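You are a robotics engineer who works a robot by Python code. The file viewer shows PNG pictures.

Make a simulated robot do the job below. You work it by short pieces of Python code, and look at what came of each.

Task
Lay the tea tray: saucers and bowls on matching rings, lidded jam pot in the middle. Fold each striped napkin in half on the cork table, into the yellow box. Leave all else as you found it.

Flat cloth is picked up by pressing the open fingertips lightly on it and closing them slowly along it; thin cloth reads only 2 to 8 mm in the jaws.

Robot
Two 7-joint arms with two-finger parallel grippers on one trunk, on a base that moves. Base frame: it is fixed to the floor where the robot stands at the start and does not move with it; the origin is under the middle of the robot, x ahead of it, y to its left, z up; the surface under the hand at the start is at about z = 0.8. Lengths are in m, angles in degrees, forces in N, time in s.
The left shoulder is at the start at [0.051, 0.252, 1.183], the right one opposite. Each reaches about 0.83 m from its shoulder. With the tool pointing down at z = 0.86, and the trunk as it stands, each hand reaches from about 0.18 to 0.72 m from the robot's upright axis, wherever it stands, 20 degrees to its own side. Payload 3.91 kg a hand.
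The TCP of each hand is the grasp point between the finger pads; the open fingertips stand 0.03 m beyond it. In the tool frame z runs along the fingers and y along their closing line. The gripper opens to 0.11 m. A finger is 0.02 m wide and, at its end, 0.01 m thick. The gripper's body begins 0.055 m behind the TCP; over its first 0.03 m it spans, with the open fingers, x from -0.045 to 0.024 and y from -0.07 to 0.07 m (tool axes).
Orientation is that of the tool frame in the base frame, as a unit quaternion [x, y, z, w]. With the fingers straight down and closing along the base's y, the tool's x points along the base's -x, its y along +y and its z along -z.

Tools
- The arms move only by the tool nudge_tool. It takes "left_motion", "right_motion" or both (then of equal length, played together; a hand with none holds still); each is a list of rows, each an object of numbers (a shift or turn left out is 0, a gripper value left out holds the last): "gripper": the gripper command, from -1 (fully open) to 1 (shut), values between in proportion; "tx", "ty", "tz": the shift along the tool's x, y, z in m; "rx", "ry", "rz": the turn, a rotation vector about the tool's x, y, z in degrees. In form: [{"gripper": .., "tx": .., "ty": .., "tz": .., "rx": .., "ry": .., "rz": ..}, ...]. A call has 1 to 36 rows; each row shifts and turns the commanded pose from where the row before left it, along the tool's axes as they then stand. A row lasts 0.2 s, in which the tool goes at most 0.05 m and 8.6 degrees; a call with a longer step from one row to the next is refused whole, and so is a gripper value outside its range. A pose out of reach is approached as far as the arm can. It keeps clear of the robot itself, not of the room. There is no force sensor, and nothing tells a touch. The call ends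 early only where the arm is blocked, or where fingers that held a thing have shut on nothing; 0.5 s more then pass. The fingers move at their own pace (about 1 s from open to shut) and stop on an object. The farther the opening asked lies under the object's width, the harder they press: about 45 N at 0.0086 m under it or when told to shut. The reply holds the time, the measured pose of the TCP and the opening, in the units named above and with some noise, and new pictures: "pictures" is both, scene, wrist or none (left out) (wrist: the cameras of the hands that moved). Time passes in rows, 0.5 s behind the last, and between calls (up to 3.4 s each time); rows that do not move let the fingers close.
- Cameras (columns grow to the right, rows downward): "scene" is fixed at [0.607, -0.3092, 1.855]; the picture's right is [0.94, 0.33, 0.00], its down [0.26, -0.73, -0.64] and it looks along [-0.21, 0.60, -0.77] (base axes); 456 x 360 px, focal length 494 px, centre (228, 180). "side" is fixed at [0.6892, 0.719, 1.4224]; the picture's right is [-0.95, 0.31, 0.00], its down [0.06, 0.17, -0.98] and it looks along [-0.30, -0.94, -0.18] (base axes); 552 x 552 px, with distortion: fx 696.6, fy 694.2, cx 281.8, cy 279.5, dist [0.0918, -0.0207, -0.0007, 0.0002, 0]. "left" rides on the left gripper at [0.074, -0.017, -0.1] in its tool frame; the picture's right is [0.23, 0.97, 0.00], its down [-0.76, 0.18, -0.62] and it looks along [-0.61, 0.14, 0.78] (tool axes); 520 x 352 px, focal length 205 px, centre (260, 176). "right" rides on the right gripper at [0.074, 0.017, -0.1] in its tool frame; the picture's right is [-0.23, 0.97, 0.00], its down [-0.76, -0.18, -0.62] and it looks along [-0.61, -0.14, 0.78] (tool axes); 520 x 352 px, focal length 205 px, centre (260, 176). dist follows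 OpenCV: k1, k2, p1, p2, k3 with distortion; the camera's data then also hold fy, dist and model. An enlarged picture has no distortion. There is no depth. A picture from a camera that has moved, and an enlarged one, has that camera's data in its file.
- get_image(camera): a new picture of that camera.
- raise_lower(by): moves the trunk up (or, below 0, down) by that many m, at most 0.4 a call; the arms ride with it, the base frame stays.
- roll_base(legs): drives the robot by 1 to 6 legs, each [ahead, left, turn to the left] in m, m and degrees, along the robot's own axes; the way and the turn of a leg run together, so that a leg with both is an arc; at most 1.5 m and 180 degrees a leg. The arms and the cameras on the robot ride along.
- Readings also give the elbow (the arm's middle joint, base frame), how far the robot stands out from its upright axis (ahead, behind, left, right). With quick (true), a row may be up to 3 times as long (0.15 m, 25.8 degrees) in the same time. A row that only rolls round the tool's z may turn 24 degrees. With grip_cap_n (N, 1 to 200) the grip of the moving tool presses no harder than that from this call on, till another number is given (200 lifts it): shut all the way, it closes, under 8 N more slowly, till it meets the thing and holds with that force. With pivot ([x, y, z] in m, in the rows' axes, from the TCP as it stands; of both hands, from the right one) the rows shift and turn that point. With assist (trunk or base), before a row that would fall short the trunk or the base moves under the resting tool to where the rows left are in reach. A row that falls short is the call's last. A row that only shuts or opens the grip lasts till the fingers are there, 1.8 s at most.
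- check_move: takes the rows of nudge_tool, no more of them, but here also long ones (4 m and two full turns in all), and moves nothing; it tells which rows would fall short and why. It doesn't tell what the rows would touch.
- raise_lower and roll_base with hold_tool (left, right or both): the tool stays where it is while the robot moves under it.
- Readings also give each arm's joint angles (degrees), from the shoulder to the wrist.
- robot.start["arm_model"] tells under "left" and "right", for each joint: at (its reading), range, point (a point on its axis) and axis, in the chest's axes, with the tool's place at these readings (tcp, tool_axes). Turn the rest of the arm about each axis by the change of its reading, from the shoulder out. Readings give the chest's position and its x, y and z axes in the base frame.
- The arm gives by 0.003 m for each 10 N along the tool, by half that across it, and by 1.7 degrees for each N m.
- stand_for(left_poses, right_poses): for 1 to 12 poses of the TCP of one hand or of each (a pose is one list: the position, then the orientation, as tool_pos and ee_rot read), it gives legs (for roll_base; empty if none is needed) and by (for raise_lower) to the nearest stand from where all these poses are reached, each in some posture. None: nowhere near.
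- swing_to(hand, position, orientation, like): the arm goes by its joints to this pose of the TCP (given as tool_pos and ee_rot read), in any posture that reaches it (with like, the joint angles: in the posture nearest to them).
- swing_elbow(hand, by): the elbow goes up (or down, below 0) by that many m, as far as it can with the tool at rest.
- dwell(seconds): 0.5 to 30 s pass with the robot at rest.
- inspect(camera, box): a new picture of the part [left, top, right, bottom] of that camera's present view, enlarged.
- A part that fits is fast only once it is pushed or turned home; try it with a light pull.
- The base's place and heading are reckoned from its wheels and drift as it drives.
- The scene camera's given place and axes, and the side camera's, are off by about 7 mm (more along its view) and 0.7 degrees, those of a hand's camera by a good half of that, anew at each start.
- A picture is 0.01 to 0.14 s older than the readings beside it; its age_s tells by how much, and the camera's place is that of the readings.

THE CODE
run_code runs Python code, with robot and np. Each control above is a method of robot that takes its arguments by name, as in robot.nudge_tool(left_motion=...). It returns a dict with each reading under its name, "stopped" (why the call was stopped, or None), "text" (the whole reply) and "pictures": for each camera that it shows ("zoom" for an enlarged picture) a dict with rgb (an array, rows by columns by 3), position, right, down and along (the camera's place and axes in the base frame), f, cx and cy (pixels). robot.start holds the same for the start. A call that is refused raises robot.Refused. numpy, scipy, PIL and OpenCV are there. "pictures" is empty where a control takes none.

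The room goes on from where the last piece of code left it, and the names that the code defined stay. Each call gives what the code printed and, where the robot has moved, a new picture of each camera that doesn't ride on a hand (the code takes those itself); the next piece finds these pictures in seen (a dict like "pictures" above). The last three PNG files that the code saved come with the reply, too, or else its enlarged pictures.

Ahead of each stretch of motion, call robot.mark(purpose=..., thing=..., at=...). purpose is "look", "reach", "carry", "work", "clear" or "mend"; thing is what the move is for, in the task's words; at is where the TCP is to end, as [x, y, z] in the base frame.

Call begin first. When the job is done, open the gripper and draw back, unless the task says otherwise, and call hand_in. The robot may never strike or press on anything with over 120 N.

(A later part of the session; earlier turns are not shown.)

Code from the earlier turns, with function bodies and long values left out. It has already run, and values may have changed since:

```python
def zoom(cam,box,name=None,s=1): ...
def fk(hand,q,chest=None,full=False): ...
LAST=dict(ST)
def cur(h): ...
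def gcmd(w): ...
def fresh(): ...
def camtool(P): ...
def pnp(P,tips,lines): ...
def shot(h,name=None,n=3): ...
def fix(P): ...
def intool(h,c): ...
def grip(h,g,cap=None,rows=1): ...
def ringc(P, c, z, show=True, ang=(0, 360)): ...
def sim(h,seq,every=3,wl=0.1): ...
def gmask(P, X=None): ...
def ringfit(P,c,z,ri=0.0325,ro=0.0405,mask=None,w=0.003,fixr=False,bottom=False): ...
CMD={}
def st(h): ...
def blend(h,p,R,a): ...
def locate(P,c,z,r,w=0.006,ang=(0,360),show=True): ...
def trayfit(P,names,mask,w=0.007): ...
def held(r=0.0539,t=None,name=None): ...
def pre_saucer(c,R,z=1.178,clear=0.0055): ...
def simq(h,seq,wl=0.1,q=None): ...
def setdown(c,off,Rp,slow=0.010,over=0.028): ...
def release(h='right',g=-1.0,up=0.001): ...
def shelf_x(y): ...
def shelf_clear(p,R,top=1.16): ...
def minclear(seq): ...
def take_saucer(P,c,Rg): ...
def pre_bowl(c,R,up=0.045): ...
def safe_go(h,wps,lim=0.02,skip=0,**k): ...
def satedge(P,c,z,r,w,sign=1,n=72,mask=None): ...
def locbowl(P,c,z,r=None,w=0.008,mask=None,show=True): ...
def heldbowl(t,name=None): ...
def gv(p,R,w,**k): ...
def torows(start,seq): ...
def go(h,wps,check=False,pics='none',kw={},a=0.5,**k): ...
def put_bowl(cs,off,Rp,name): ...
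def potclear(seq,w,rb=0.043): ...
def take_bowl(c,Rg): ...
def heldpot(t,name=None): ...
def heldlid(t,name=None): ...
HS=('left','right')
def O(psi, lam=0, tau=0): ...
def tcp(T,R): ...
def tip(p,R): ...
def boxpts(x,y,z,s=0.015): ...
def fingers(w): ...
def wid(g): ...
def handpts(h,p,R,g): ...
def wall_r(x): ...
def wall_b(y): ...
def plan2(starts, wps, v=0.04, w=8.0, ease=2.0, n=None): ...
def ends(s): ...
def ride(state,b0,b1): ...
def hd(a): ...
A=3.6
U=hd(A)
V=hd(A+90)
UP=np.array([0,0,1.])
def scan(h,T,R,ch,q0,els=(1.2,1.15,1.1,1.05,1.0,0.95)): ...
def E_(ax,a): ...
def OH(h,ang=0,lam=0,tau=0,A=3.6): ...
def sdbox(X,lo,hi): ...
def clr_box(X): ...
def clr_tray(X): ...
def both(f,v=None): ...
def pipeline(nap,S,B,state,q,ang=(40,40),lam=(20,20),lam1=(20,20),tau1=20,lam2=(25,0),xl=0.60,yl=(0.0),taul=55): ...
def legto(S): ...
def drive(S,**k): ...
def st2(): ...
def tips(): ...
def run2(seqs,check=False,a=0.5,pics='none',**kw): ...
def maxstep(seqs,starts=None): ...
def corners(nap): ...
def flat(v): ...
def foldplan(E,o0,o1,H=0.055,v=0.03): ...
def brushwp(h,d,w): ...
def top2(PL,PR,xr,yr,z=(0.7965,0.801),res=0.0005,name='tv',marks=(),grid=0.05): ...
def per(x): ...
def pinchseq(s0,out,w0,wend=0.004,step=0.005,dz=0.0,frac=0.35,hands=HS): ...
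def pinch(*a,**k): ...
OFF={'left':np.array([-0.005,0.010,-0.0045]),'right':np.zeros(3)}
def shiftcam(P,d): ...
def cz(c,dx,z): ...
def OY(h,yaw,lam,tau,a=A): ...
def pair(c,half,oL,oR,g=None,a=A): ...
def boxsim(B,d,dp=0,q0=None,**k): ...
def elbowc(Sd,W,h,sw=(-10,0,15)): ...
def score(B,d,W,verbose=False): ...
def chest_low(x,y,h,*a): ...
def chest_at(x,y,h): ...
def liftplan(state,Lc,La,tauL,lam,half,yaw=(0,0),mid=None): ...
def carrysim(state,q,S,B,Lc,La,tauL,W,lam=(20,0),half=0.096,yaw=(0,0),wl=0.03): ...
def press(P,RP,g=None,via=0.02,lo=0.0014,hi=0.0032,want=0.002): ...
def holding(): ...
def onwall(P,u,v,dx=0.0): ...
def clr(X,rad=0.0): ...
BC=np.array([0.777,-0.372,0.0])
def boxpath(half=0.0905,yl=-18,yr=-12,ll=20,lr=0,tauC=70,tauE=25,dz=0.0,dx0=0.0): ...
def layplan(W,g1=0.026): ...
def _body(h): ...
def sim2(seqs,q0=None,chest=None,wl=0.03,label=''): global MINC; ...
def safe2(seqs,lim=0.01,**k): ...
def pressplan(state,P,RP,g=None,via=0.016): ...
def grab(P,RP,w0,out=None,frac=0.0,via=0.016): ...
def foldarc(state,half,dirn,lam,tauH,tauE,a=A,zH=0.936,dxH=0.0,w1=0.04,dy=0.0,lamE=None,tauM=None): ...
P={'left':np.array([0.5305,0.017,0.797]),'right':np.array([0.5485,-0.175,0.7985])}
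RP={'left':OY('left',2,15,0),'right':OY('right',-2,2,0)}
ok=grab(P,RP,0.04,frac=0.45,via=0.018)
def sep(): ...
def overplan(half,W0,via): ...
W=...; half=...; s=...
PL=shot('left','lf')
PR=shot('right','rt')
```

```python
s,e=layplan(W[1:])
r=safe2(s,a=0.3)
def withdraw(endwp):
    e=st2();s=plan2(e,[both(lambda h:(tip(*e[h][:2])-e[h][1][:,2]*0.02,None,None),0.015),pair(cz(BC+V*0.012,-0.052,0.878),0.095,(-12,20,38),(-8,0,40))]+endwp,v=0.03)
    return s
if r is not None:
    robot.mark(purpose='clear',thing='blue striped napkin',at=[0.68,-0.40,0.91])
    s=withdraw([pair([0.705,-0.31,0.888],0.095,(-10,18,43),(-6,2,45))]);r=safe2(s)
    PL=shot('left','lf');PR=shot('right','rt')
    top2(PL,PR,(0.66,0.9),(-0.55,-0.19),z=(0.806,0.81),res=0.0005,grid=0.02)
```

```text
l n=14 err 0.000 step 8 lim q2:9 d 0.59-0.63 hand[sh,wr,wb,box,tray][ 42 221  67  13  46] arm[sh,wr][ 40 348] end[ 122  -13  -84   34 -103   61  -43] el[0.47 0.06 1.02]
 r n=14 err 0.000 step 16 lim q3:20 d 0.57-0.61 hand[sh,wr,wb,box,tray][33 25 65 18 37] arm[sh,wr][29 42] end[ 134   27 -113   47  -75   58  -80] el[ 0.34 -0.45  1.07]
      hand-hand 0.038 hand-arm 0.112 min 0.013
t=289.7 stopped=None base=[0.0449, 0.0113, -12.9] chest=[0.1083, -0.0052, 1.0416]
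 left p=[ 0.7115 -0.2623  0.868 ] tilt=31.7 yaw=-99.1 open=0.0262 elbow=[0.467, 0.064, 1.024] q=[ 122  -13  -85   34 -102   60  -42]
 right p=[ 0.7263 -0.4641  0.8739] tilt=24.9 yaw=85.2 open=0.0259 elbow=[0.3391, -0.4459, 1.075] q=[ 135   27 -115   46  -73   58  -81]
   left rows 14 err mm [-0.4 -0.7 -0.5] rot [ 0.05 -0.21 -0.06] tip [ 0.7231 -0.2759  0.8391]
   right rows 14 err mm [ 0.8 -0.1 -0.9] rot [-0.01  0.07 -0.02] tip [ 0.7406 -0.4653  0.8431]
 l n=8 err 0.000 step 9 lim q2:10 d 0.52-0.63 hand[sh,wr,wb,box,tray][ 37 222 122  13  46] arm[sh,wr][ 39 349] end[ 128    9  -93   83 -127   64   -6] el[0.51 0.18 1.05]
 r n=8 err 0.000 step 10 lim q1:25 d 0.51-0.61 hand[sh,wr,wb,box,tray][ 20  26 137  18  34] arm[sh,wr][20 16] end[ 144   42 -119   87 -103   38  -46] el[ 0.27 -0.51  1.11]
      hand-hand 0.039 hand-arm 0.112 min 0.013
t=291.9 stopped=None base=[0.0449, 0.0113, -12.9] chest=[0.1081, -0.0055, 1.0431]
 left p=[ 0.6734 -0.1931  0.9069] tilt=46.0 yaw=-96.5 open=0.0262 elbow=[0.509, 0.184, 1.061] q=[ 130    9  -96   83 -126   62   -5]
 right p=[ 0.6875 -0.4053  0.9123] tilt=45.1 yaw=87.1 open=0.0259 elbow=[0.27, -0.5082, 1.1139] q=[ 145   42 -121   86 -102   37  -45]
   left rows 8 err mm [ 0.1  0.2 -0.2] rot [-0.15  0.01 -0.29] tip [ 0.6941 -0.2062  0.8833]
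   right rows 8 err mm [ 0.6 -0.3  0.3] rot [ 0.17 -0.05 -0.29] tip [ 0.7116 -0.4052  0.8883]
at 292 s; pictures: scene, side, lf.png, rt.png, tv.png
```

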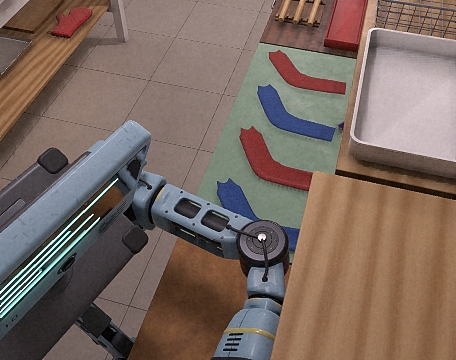

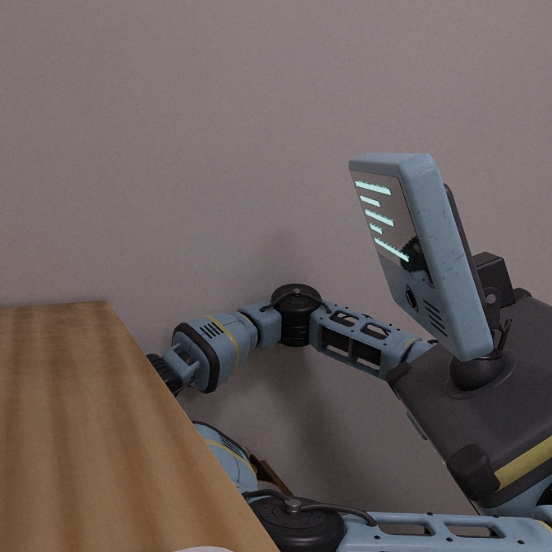

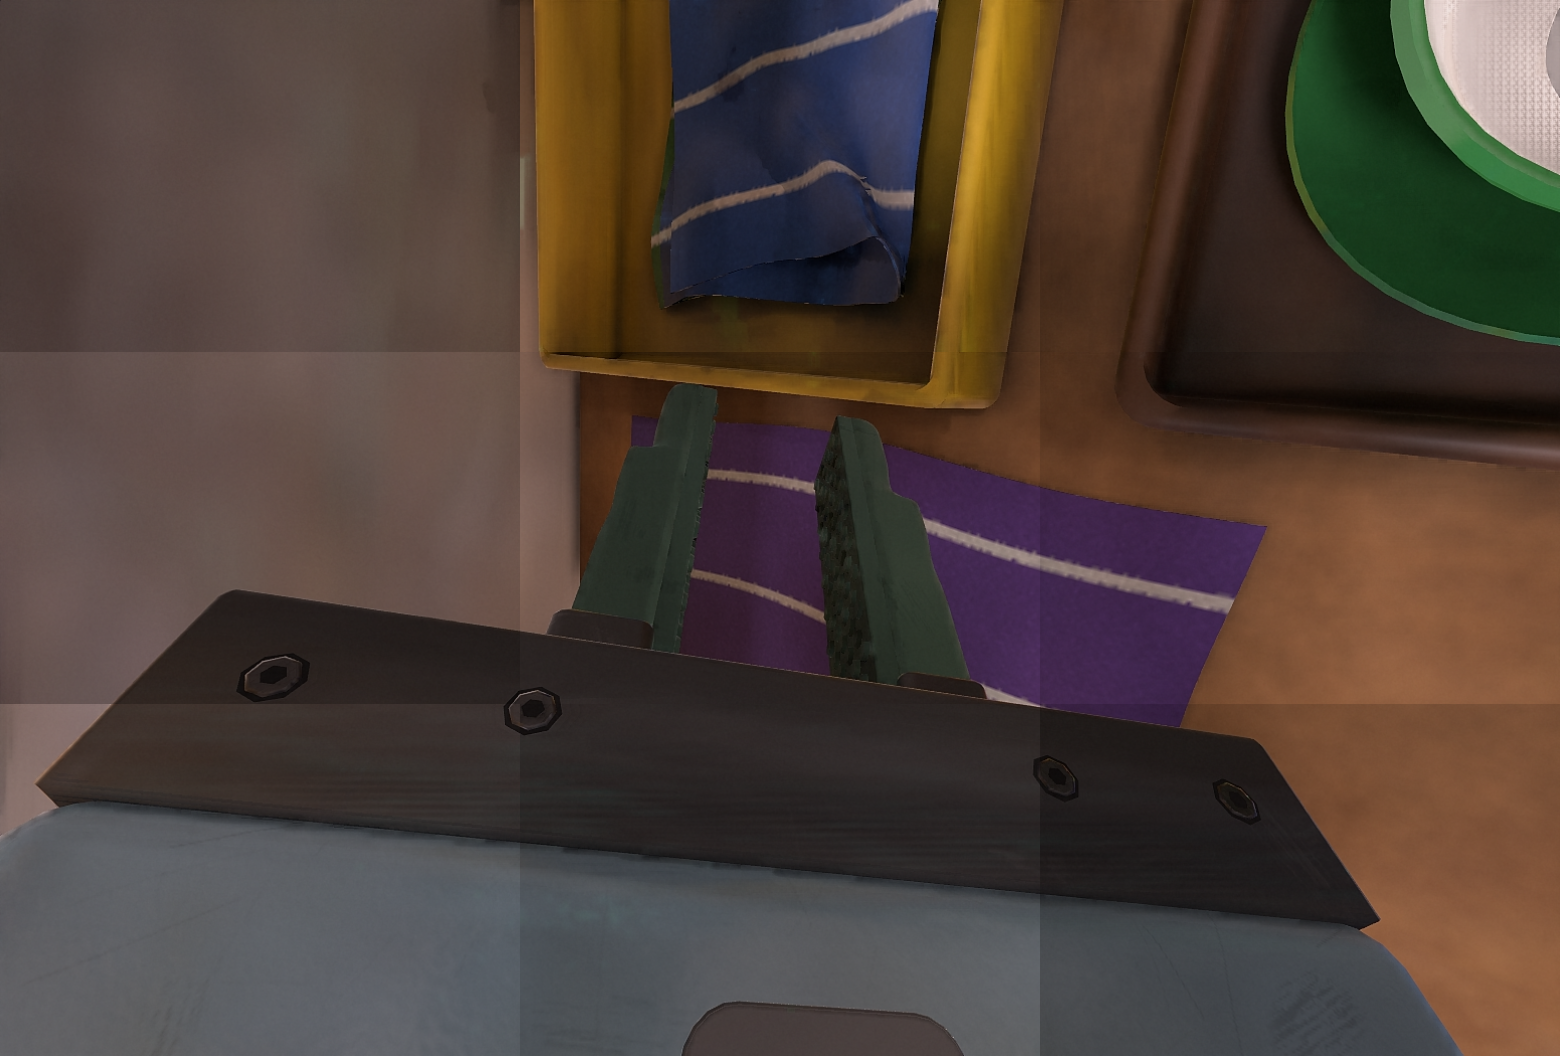

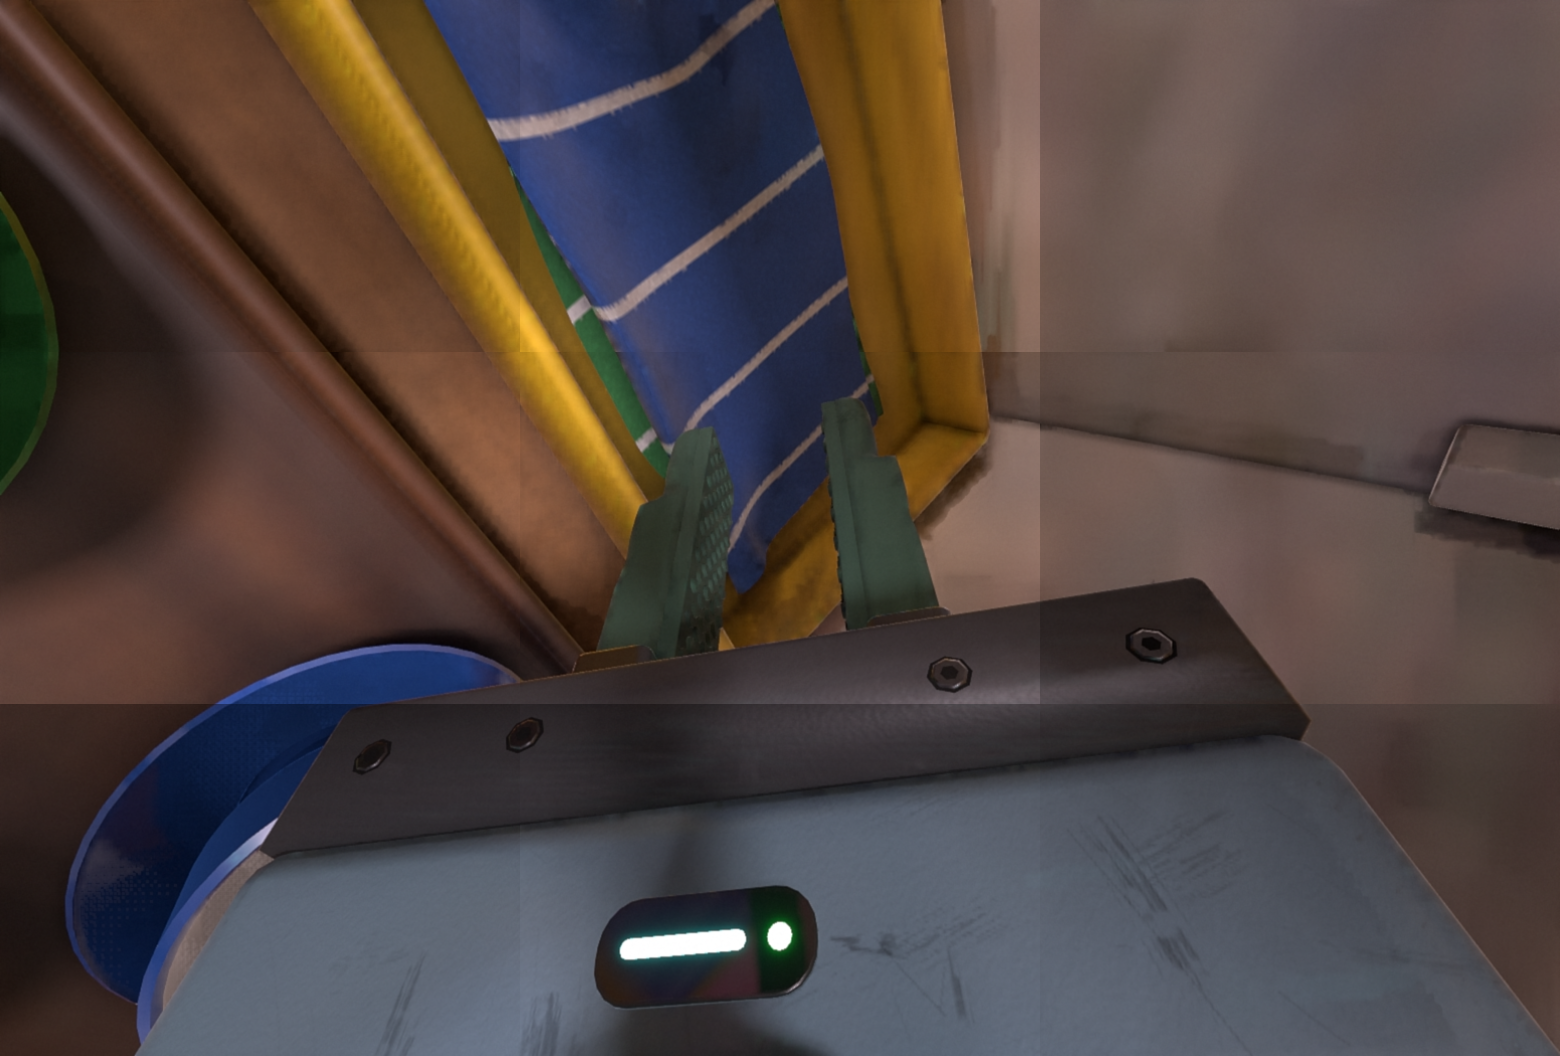

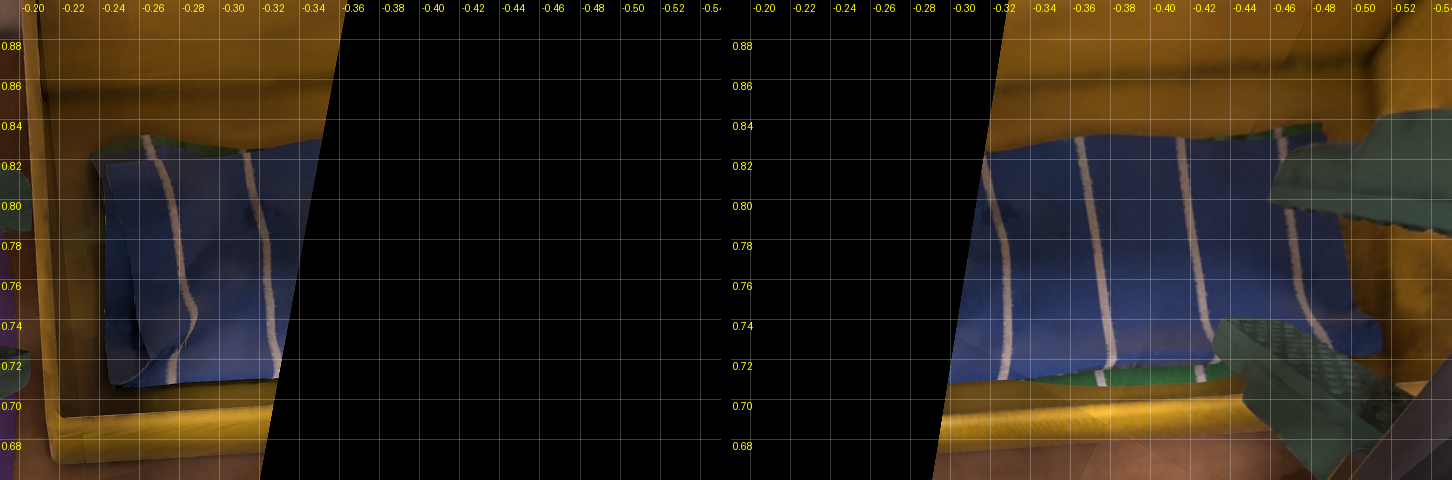

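```python
zoom('left',[200,20,330,120],'z1',2);print(PL['position'],PR['position'])
PLb=PL
b0=tuple(LAST['robot x, y, heading'])
for S in[(0.078,0.017,-12.5),(0.07,0.04,-10)]:
    print(S);ch=chest_at(*S);state=ride(st2(),b0,S);print([tip(*state[h][:2]).round(3) for h in HS],[(clr(handpts(h,*state[h])).round(3),round(clr_box(handpts(h,*state[h])),3)) for h in HS],[clr(fk(h,LAST[h+'_joint angles'],ch,True)[2][3][None],0.05).round(3) for h in HS])
    cP=np.array([0.713,-0.073,0.835])
    s=plan2(state,[pair([0.715,-0.14,0.885],0.095,(-5,14,34),(-3,5,34)),pair([0.713,-0.08,0.862],0.095,(0,12,20),(0,6,20)),pair(cP,0.095,(0,10,0),(0,7,0))],v=0.035);q=sim2(s,None,ch,label='hover')
    w=pair(cz(cP,0,0.80),0.095,(0,10,0),(0,7,0));s=pressplan(ends(s),dict(zip(HS,[x[0] for x in w])),dict(zip(HS,[x[1] for x in w])));q=sim2(s,q,ch,label='press')
    s=foldarc(ends(s),0.093,-1,(14,6),52,20,tauM=36,dy=0.008,dxH=-0.01);q=sim2(s,q,ch,label='fold ')
    st_=ends(s);s=plan2(st_,[pair([0.58,-0.07,0.875],half,(-4,17,24),(-3,1,24)),pair([0.62,-0.07,0.935],half,(-10,20,48),(-6,0,48)),pair([0.69,-0.13,0.974],half,(-14,20,65),(-9,0,65)),pair([0.775,-0.24,0.975],half,(-16,20,69),(-10,0,69)),W[0]],v=0.03);q=sim2(s,q,ch,label='over ')
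    s=plan2(ends(s),W[1:],v=0.02);q=sim2(s,q,ch,label='lay  ')
```

```text
[ 0.6032 -0.2248  0.9981] [ 0.629  -0.3278  1.0018]
(0.078, 0.017, -12.5)
[array([ 0.729, -0.196,  0.883]), array([ 0.747, -0.395,  0.888])] [(array([0.043, 0.302, 0.142]), np.float64(0.034)), (array([0.036, 0.098, 0.138]), np.float64(0.049))] [array([0.028, 0.701, 0.271]), array([0.247, 0.027, 0.546])]
hover l n=12 err 0.000 step 7 lim q2:31 d 0.43-0.52 hand[sh,wr,wb,box,tray][ 18 305 104  36  77] arm[sh,wr][-11 437] end[127  33 -91  85 -84  81 -22] el[0.54 0.33 1.05]
hover r n=12 err 0.000 step 11 lim q1:23 d 0.49-0.62 hand[sh,wr,wb,box,tray][ 10 101  98  20  42] arm[sh,wr][ 2 22] end[ 133    3 -107   45  -66   82  -67] el[ 0.43 -0.31  1.07]
      hand-hand 0.038 hand-arm 0.129 min -0.011
press l n=6 err 0.000 step 1 lim q6:33 d 0.51-0.51 hand[sh,wr,wb,box,tray][ 34 495 104 199 206] arm[sh,wr][ 13 601] end[124  33 -93  85 -86  78 -23] el[0.54 0.33 1.03]
press r n=6 err 0.000 step 1 lim q2:26 d 0.61-0.62 hand[sh,wr,wb,box,tray][ 28 292  98  38  54] arm[sh,wr][ 20 203] end[ 130    3 -107   45  -67   79  -68] el[ 0.44 -0.31  1.06]
      hand-hand 0.038 hand-arm 0.129 min 0.013
fold  l n=25 err 0.000 step 8 lim q4:13 d 0.32-0.51 hand[sh,wr,wb,box,tray][ 34 495 104 199 207] arm[sh,wr][ -1 601] end[124  43 -88 121 -90  78   4] el[0.52 0.39 1.03]
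fold  r n=25 err 0.000 step 10 lim q1:25 d 0.40-0.61 hand[sh,wr,wb,box,tray][ 26 292  98  40  42] arm[sh,wr][17 67] end[ 139   26 -106   98  -74   75  -38] el[ 0.38 -0.43  1.1 ]
      hand-hand 0.038 hand-arm 0.130 min -0.001
over  l n=21 err 0.000 step 7 lim q4:4 d 0.28-0.57 hand[sh,wr,wb,box,tray][ 35 254  78  87 116] arm[sh,wr][ 11 394] end[ 126    0  -92   66 -151   45  -11] el[0.54 0.15 1.04]
over  r n=21 err 0.000 step 8 lim q5:15 d 0.37-0.53 hand[sh,wr,wb,box,tray][31 42 76 79 44] arm[sh,wr][35 20] end[ 141   43 -115   78 -142   28  -16] el[ 0.31 -0.5   1.1 ]
      hand-hand 0.034 hand-arm 0.128 min 0.011
lay   l n=12 err 0.000 step 6 lim q2:13 d 0.57-0.61 hand[sh,wr,wb,box,tray][ 42 221  57   7  39] arm[sh,wr][ 41 352] end[ 121  -10  -84   48 -108   63  -31] el[0.51 0.09 1.02]
lay   r n=12 err 0.000 step 11 lim q5:23 d 0.54-0.58 hand[sh,wr,wb,box,tray][33 25 54 11 37] arm[sh,wr][29 21] end[ 138   37 -115   63  -80   57  -73] el[ 0.34 -0.48  1.09]
      hand-hand 0.038 hand-arm 0.117 min 0.007
(0.07, 0.04, -10)
[array([ 0.729, -0.144,  0.883]), array([ 0.757, -0.342,  0.888])] [(array([0.043, 0.35 , 0.139]), np.float64(0.076)), (array([0.035, 0.146, 0.126]), np.float64(0.056))] [array([0.032, 0.746, 0.284]), array([0.231, 0.06 , 0.529])]
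hover l n=10 err 0.000 step 7 lim q2:32 d 0.46-0.54 hand[sh,wr,wb,box,tray][ 18 353 104  81 101] arm[sh,wr][ -4 483] end[126  24 -90  76 -84  82 -25] el[0.53 0.33 1.04]
hover r n=10 err 0.000 step 11 lim q1:22 d 0.49-0.61 hand[sh,wr,wb,box,tray][ 10 150  98  22  51] arm[sh,wr][ 2 54] end[ 134    9 -108   48  -65   82  -69] el[ 0.43 -0.3   1.08]
      hand-hand 0.038 hand-arm 0.129 min -0.004
press l n=6 err 0.000 step 1 lim q6:32 d 0.54-0.54 hand[sh,wr,wb,box,tray][ 34 495 104 199 206] arm[sh,wr][ 17 600] end[123  24 -91  76 -86  79 -25] el[0.53 0.33 1.03]
press r n=6 err 0.000 step 1 lim q2:32 d 0.61-0.61 hand[sh,wr,wb,box,tray][ 28 292  98  38  54] arm[sh,wr][ 19 208] end[ 130    9 -109   48  -66   79  -69] el[ 0.43 -0.3   1.06]
      hand-hand 0.038 hand-arm 0.129 min 0.017
fold  l n=25 err 0.000 step 7 lim q4:19 d 0.35-0.54 hand[sh,wr,wb,box,tray][ 34 495 104 199 207] arm[sh,wr][  2 600] end[123  35 -87 114 -90  79   3] el[0.51 0.39 1.03]
fold  r n=25 err 0.000 step 10 lim q1:24 d 0.40-0.61 hand[sh,wr,wb,box,tray][ 26 292  98  40  42] arm[sh,wr][16 74] end[ 140   32 -108   99  -74   74  -40] el[ 0.37 -0.42  1.1 ]
      hand-hand 0.038 hand-arm 0.129 min 0.002
over  l n=21 err 0.000 step 9 lim q4:10 d 0.31-0.60 hand[sh,wr,wb,box,tray][ 35 254  78  87 116] arm[sh,wr][ 14 393] end[ 126  -10  -92   52 -147   39  -16] el[0.5  0.13 1.04]
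over  r n=21 err 0.000 step 8 lim q5:15 d 0.36-0.54 hand[sh,wr,wb,box,tray][31 42 76 79 44] arm[sh,wr][36 37] end[ 141   47 -116   77 -139   26  -21] el[ 0.31 -0.48  1.09]
      hand-hand 0.034 hand-arm 0.126 min 0.014
lay   l n=12 err 0.005 step 8 lim q2:0 d 0.60-0.64 hand[sh,wr,wb,box,tray][ 42 221  57   7  39] arm[sh,wr][ 42 354] end[124 -23 -90  26 -97  58 -42] el[0.46 0.07 1.03]
lay   r n=12 err 0.000 step 11 lim q3:26 d 0.54-0.58 hand[sh,wr,wb,box,tray][33 25 54 11 37] arm[sh,wr][30 39] end[ 138   41 -115   60  -79   57  -77] el[ 0.34 -0.46  1.08]
      hand-hand 0.038 hand-arm 0.114 min -1.000
at 292 s; pictures: z1.png
```

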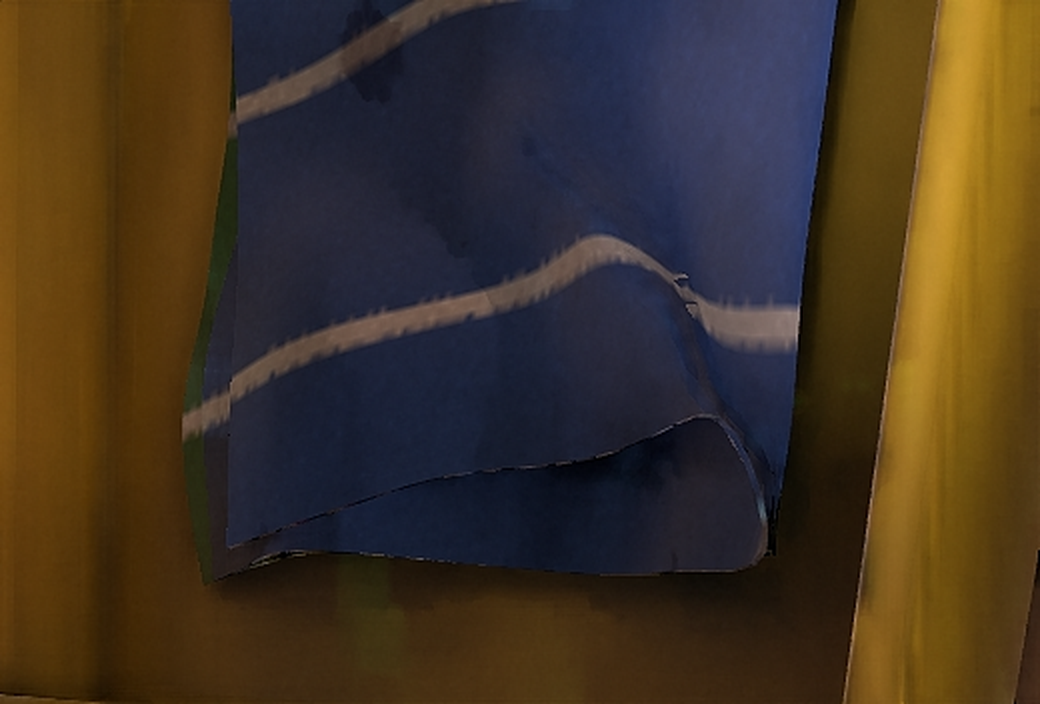

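```python
S=(0.05,0.065,-2);ch=chest_at(*S)
for f in(0.33,0.66,1):
    Sm=np.array(b0)+f*(np.array(S)-b0);state=ride(st2(),b0,Sm);print([tip(*state[h][:2]).round(3) for h in HS],[(clr(handpts(h,*state[h])).round(3),round(clr_box(handpts(h,*state[h])),3),round(clr_tray(handpts(h,*state[h])),3)) for h in HS],[clr(fk(h,LAST[h+'_joint angles'],chest_at(*Sm),True)[2][3][None],0.05).round(3) for h in HS])
cP=np.array([0.713,-0.073,0.832])
def hoverfar(state,cP,g=0.042):
    s=plan2(state,[pair(cP+[0.018,-0.01,0.035],0.095,(0,13,36),(0,5,36)),pair(cP+[0.005,0,0.01],0.095,(0,10,16),(0,6,16)),pair(cP,0.095,(0,9,0),(0,7,0))],v=0.03,w=7.5)
    return {h:[(p,R,gcmd(g)) for p,R,_ in s[h]] for h in HS}
s=hoverfar(state,cP);q=sim2(s,None,ch,label='hover');m=[MINC]
w=pair(cz(cP,0,0.80),0.095,(0,9,0),(0,7,0));s=pressplan(ends(s),dict(zip(HS,[x[0] for x in w])),dict(zip(HS,[x[1] for x in w])));q=sim2(s,q,ch,label='press');m+=[MINC]
s=foldarc(ends(s),0.093,-1,(14,6),52,20,tauM=36,dy=0.008,dxH=-0.01);q=sim2(s,q,ch,label='fold ');m+=[MINC]
if min(m)>0.008:
    robot.mark(purpose='reach',thing='purple striped napkin',at=[0.72,-0.17,0.835])
    r=drive(S)
    s=hoverfar(st2(),cP);r=safe2(s,lim=0.008)
    PL=shot('left');PR=shot('right','rt')
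    top2(PL,PR,(0.55,0.88),(-0.24,0.1),z=(0.796,0.8005),res=0.0005,grid=0.02,marks=[tips()[h][:2] for h in HS])
```

```text
[array([ 0.708, -0.147,  0.883]), array([ 0.738, -0.345,  0.888])] [(array([0.044, 0.348, 0.16 ]), np.float64(0.075), np.float64(0.085)), (array([0.038, 0.143, 0.145]), np.float64(0.045), np.float64(0.044))] [array([0.046, 0.742, 0.311]), array([0.248, 0.053, 0.547])]
[array([ 0.72 , -0.088,  0.883]), array([ 0.762, -0.283,  0.888])] [(array([0.043, 0.401, 0.146]), np.float64(0.13), np.float64(0.137)), (array([0.035, 0.193, 0.118]), np.float64(0.054), np.float64(0.058))] [array([0.036, 0.789, 0.32 ]), array([0.214, 0.086, 0.513])]
[array([ 0.729, -0.026,  0.883]), array([ 0.783, -0.218,  0.888])] [(array([0.043, 0.458, 0.134]), np.float64(0.19), np.float64(0.195)), (array([0.035, 0.246, 0.092]), np.float64(0.028), np.float64(0.078))] [array([0.046, 0.837, 0.331]), array([0.179, 0.121, 0.478])]
hover l n=9 err 0.000 step 9 lim q2:23 d 0.51-0.61 hand[sh,wr,wb,box,tray][ 32 460 104 192 194] arm[sh,wr][ 25 579] end[124   1 -87  48 -86  85 -37] el[0.48 0.28 1.04]
hover r n=9 err 0.000 step 9 lim q1:23 d 0.48-0.59 hand[sh,wr,wb,box,tray][ 26 249  89  18  55] arm[sh,wr][ 10 114] end[ 136   24 -112   56  -65   80  -68] el[ 0.44 -0.31  1.09]
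      hand-hand 0.036 hand-arm 0.127 min 0.010
press l n=5 err 0.000 step 1 lim q2:23 d 0.61-0.61 hand[sh,wr,wb,box,tray][ 38 493 104 196 204] arm[sh,wr][ 39 591] end[122   1 -88  48 -88  83 -37] el[0.48 0.28 1.02]
press r n=5 err 0.000 step 1 lim q1:34 d 0.59-0.59 hand[sh,wr,wb,box,tray][ 32 292  98  38  48] arm[sh,wr][ 17 204] end[ 133   24 -112   56  -66   77  -68] el[ 0.44 -0.31  1.07]
      hand-hand 0.036 hand-arm 0.127 min 0.017
fold  l n=25 err 0.000 step 9 lim q2:23 d 0.42-0.61 hand[sh,wr,wb,box,tray][ 34 493 104 197 205] arm[sh,wr][ 30 591] end[121  18 -85  98 -91  80  -5] el[0.47 0.38 1.02]
fold  r n=25 err 0.000 step 9 lim q1:23 d 0.38-0.59 hand[sh,wr,wb,box,tray][ 26 292  98  40  41] arm[sh,wr][16 79] end[ 142   46 -110  104  -75   76  -42] el[ 0.36 -0.41  1.1 ]
      hand-hand 0.036 hand-arm 0.128 min 0.016
t=293.4 stopped=None base=[0.0507, 0.065, -2.3] chest=[0.1139, 0.0609, 1.043]
 left p=[ 0.7043 -0.0194  0.9067] tilt=46.0 yaw=-85.9 open=0.0262 elbow=[0.473, 0.3199, 1.0611] q=[ 130    9  -96   83 -126   62   -5]
 right p=[ 0.7571 -0.2247  0.9124] tilt=45.1 yaw=97.8 open=0.0259 elbow=[0.3659, -0.4039, 1.1142] q=[ 145   42 -121   87 -102   37  -45]
 l n=9 err 0.000 step 9 lim q2:23 d 0.51-0.61 hand[sh,wr,wb,box,tray][ 32 458 104 190 191] arm[sh,wr][ 27 578] end[124   1 -87  47 -86  86 -39] el[0.47 0.27 1.04]
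 r n=9 err 0.000 step 9 lim q1:23 d 0.49-0.60 hand[sh,wr,wb,box,tray][ 26 248  91  17  55] arm[sh,wr][ 11 115] end[ 135   22 -111   53  -65   80  -69] el[ 0.43 -0.3   1.08]
      hand-hand 0.036 hand-arm 0.126 min 0.011
t=295.4 stopped=None base=[0.0507, 0.0652, -2.3] chest=[0.1139, 0.0607, 1.043]
 left p=[0.7018 0.0354 0.8613] tilt=9.0 yaw=-86.4 open=0.0420 elbow=[0.472, 0.2719, 1.038] q=[125   0 -88  46 -85  85 -39]
 right p=[ 0.7192 -0.1717  0.8664] tilt=7.2 yaw=93.6 open=0.0420 elbow=[0.432, -0.3019, 1.084] q=[ 135   22 -112   53  -64   80  -69]
   left rows 9 err mm [ 0.1 -0.7  0.2] rot [-0.02  0.37  0.03] tip [0.7019 0.0301 0.8277]
   right rows 9 err mm [-0.   0.2  0.7] rot [ 0.23 -0.13 -0.03] tip [ 0.719  -0.1674  0.8327]
at 295 s; pictures: scene, side, rt.png, tv.png
```

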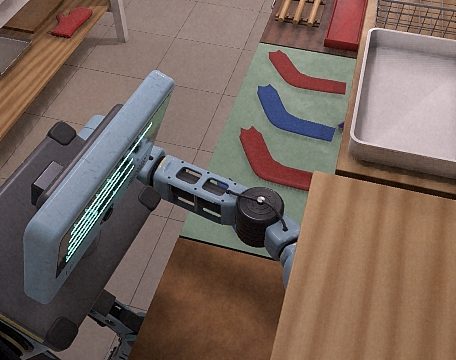

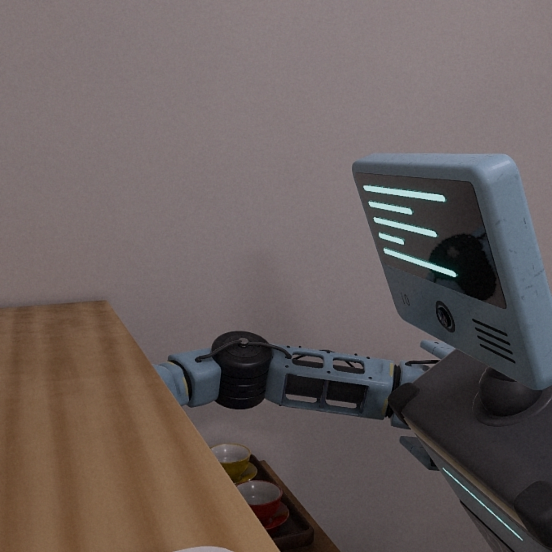

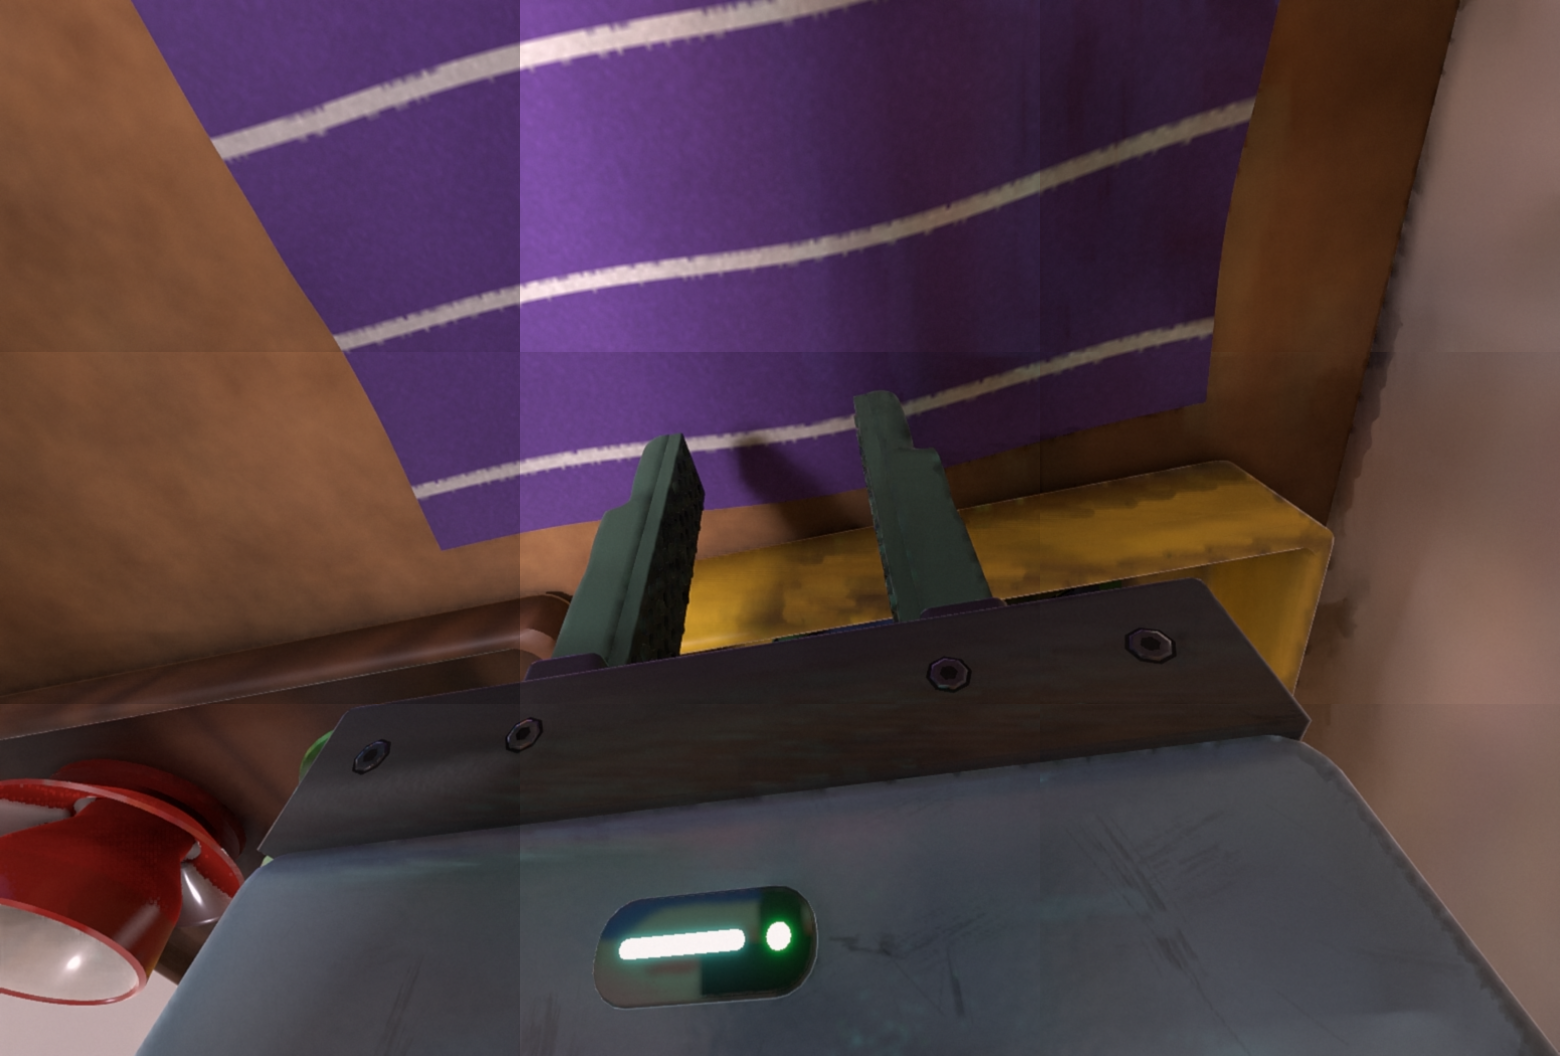

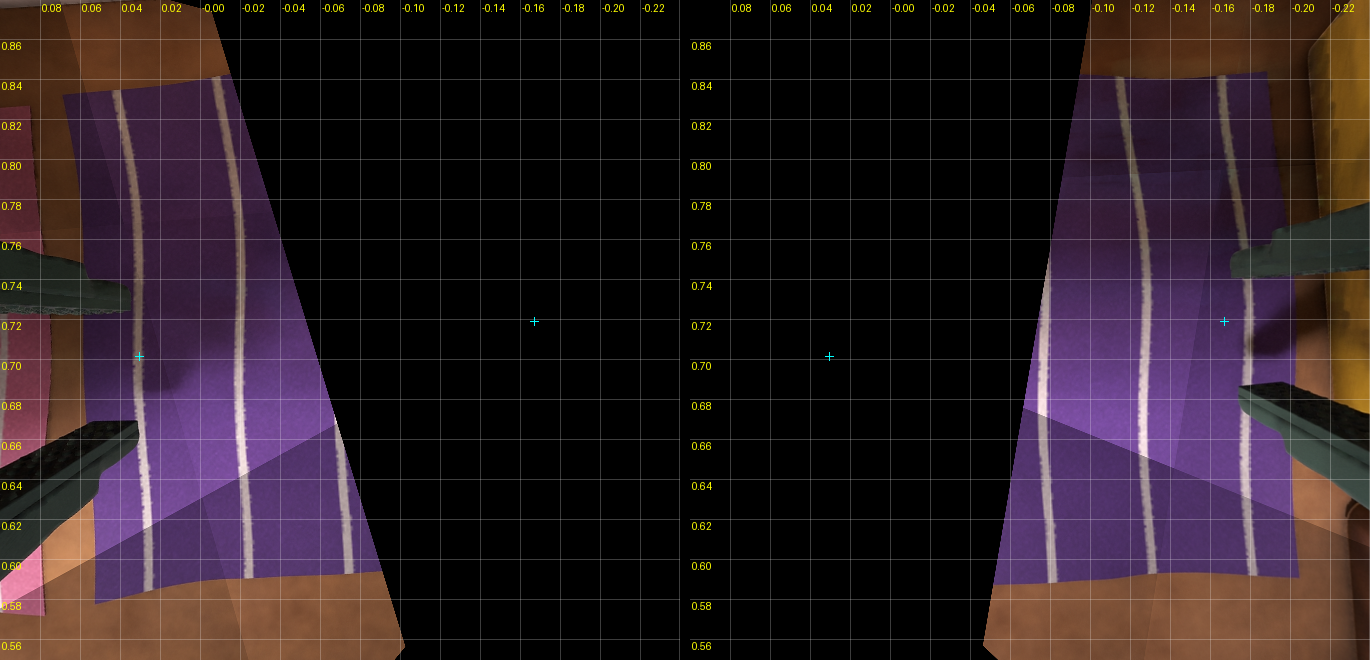

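```python
OFF['left']=np.array([0.002,0.008,-0.0045])
def grab(P,RP,w0,out=None,frac=0.0,via=0.016,want=0.0024):
    s=pressplan(st2(),P,RP,via=via)
    if safe2(s,lim=0.008,a=0.0) is None: return False
    ez={h:cur(h)[0][2]-CMD[h][0][2] for h in HS};print('ez',ez)
    if not all(0.0009<e<0.006 for e in ez.values()): print('NO CLEAR CONTACT');return False
    pinch(U if out is None else out,w0,dz={h:ez[h]-want for h in HS},frac=frac)
    print('holding',holding());return holding()
P={'left':np.array([0.709,0.027,0.7958]),'right':np.array([0.7168,-0.174,0.7985])};RP={'left':OY('left',-3,7,0),'right':OY('right',-3,6,0)}
robot.mark(purpose='reach',thing='purple striped napkin',at=[float(x) for x in tcp(P['right'],RP['right'])])
ok=grab(P,RP,0.042)
zoom('left',[170,60,350,182],'z1',2);zoom('right',[175,60,355,182],'z2',2)
if ok:
    print(sep());half=sep()/2-0.0015
    s=foldarc(st2(),half,-1,(12,5),52,20,tauM=38,dy=0.01,dxH=-0.01,lamE=(15,2));sim2(s);maxstep(s);run2(s,check=True)
```

```text
l n=6 err 0.000 step 4 lim q2:19 d 0.61-0.62 hand[sh,wr,wb,box,tray][ 36 482  95 185 196] arm[sh,wr][ 37 575] end[122  -4 -89  38 -87  84 -45] el[0.47 0.25 1.02]
 r n=6 err 0.000 step 2 lim q3:33 d 0.60-0.60 hand[sh,wr,wb,box,tray][ 31 290  99  33  43] arm[sh,wr][ 17 206] end[ 133   23 -113   55  -66   77  -65] el[ 0.43 -0.31  1.07]
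      hand-hand 0.031 hand-arm 0.122 min 0.017
t=296.6 stopped=None base=[0.0507, 0.0652, -2.3] chest=[0.113, 0.061, 1.0449]
 left p=[0.7085 0.0315 0.832 ] tilt=6.9 yaw=-89.6 open=0.0420 elbow=[0.4682, 0.2489, 1.0249] q=[122  -4 -89  39 -87  84 -45]
 right p=[ 0.7167 -0.1776  0.8349] tilt=6.0 yaw=90.5 open=0.0420 elbow=[0.4329, -0.3041, 1.0749] q=[ 134   22 -115   54  -64   76  -66]
   left rows 6 err mm [-0.5  0.4  2.5] rot [ 0.11 -0.55 -0.24] tip [0.7088 0.0274 0.7982]
   right rows 6 err mm [-0.1 -0.   2.6] rot [ 0.   -0.03 -0.11] tip [ 0.7167 -0.174   0.8011]
ez {'left': np.float64(0.002453430844195026), 'right': np.float64(0.0025862555574787116)}
t=300.4 stopped=None base=[0.0507, 0.0652, -2.3] chest=[0.113, 0.061, 1.0448]
 left p=[0.7082 0.0307 0.8324] tilt=7.2 yaw=-89.7 open=0.0019 elbow=[0.4682, 0.2489, 1.0249] q=[122  -4 -89  39 -87  84 -45]
 right p=[ 0.7163 -0.1768  0.8349] tilt=5.9 yaw=90.5 open=0.0019 elbow=[0.4322, -0.3048, 1.076] q=[ 134   22 -115   55  -64   76  -66]
   left rows 9 err mm [-0.8 -0.4  2.8] rot [-0.21 -0.39 -0.25] tip [0.7085 0.0264 0.7987]
   right rows 9 err mm [-0.5  0.8  2.4] rot [-0.08 -0.27 -0.13] tip [ 0.7164 -0.1733  0.8011]
holding True
0.19199565461135706
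 l n=25 err 0.000 step 12 lim q2:18 d 0.43-0.63 hand[sh,wr,wb,box,tray][ 34 482  95 186 197] arm[sh,wr][ 30 575] end[121  19 -86  96 -90  79  -7] el[0.47 0.38 1.02]
 r n=25 err 0.000 step 10 lim q1:20 d 0.39-0.60 hand[sh,wr,wb,box,tray][ 29 290 101  35  38] arm[sh,wr][16 84] end[ 145   42 -115  102  -75   75  -41] el[ 0.36 -0.4   1.12]
      hand-hand 0.031 hand-arm 0.122 min 0.016
left max row 0.022 m 6.8 deg; right max row 0.022 m 6.8 deg; 
25 rows: every row is in reach
at 300 s; pictures: scene, side, z1.png, z2.png
```

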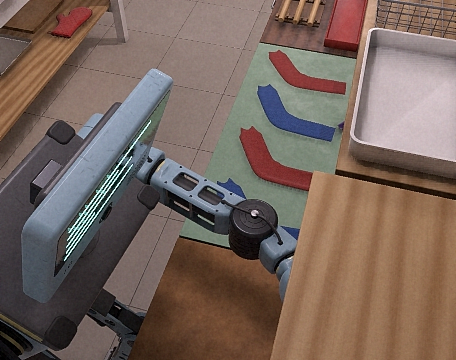

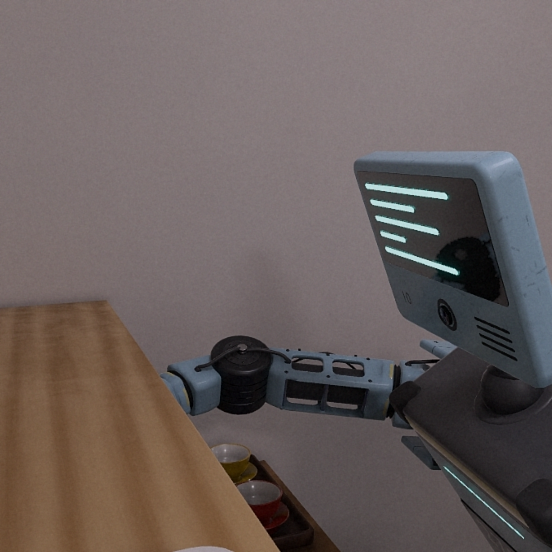

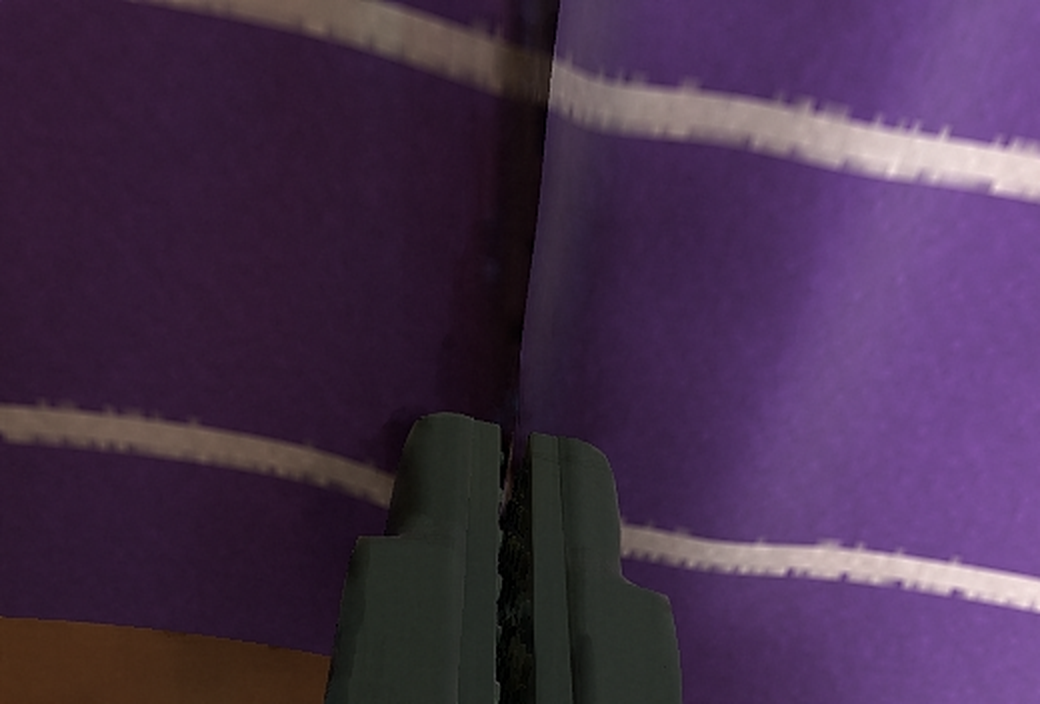

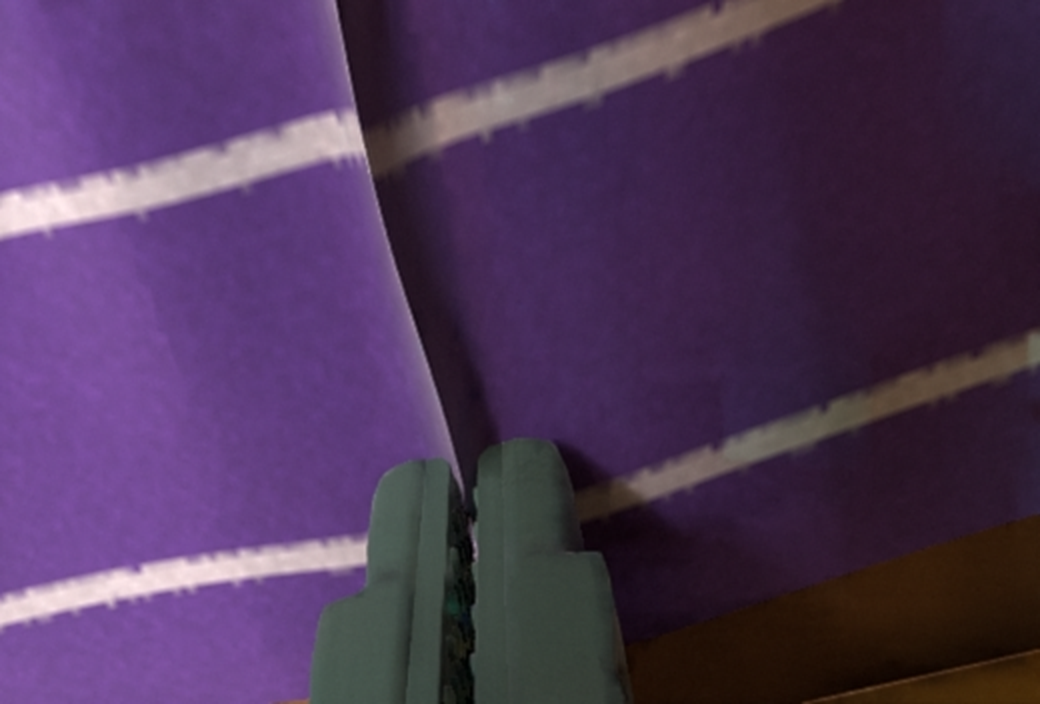

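```python
s=foldarc(st2(),half,-1,(12,5),52,20,tauM=38,dy=0.007,dxH=-0.01,lamE=(15,2))
robot.mark(purpose='work',thing='purple striped napkin',at=[float(x) for x in s['right'][-1][0]])
r=safe2(s)
PL=shot('left','lf');PR=shot('right')
top2(PL,PR,(0.5,0.76),(-0.24,0.1),z=(0.7995,0.803),res=0.0005,grid=0.02,marks=[tips()[h][:2] for h in HS])
```

```text
l n=25 err 0.000 step 12 lim q2:18 d 0.43-0.63 hand[sh,wr,wb,box,tray][ 34 482  95 186 197] arm[sh,wr][ 30 575] end[121  18 -86  95 -90  79  -7] el[0.47 0.38 1.02]
 r n=25 err 0.000 step 10 lim q1:20 d 0.39-0.60 hand[sh,wr,wb,box,tray][ 29 290 101  35  35] arm[sh,wr][16 82] end[ 145   42 -115  102  -75   75  -41] el[ 0.36 -0.4   1.12]
      hand-hand 0.031 hand-arm 0.122 min 0.016
t=306.3 stopped=None base=[0.0507, 0.0652, -2.3] chest=[0.114, 0.0606, 1.0427]
 left p=[0.5572 0.0314 0.8581] tilt=15.0 yaw=-86.5 open=0.0401 elbow=[0.4681, 0.3771, 1.0389] q=[125  18 -90  96 -87  76  -7]
 right p=[ 0.5672 -0.176   0.8641] tilt=2.1 yaw=93.6 open=0.0401 elbow=[0.3628, -0.4048, 1.1189] q=[ 146   42 -116  103  -75   75  -41]
   left rows 25 err mm [-0.1  0.2 -0.2] rot [ 0.05 -0.2  -0.14] tip [0.5578 0.0226 0.8253]
   right rows 25 err mm [-0.6 -0.6  0.1] rot [0.11 0.1  0.05] tip [ 0.5671 -0.1748  0.8301]
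at 306 s; pictures: scene, side, lf.png, tv.png
```

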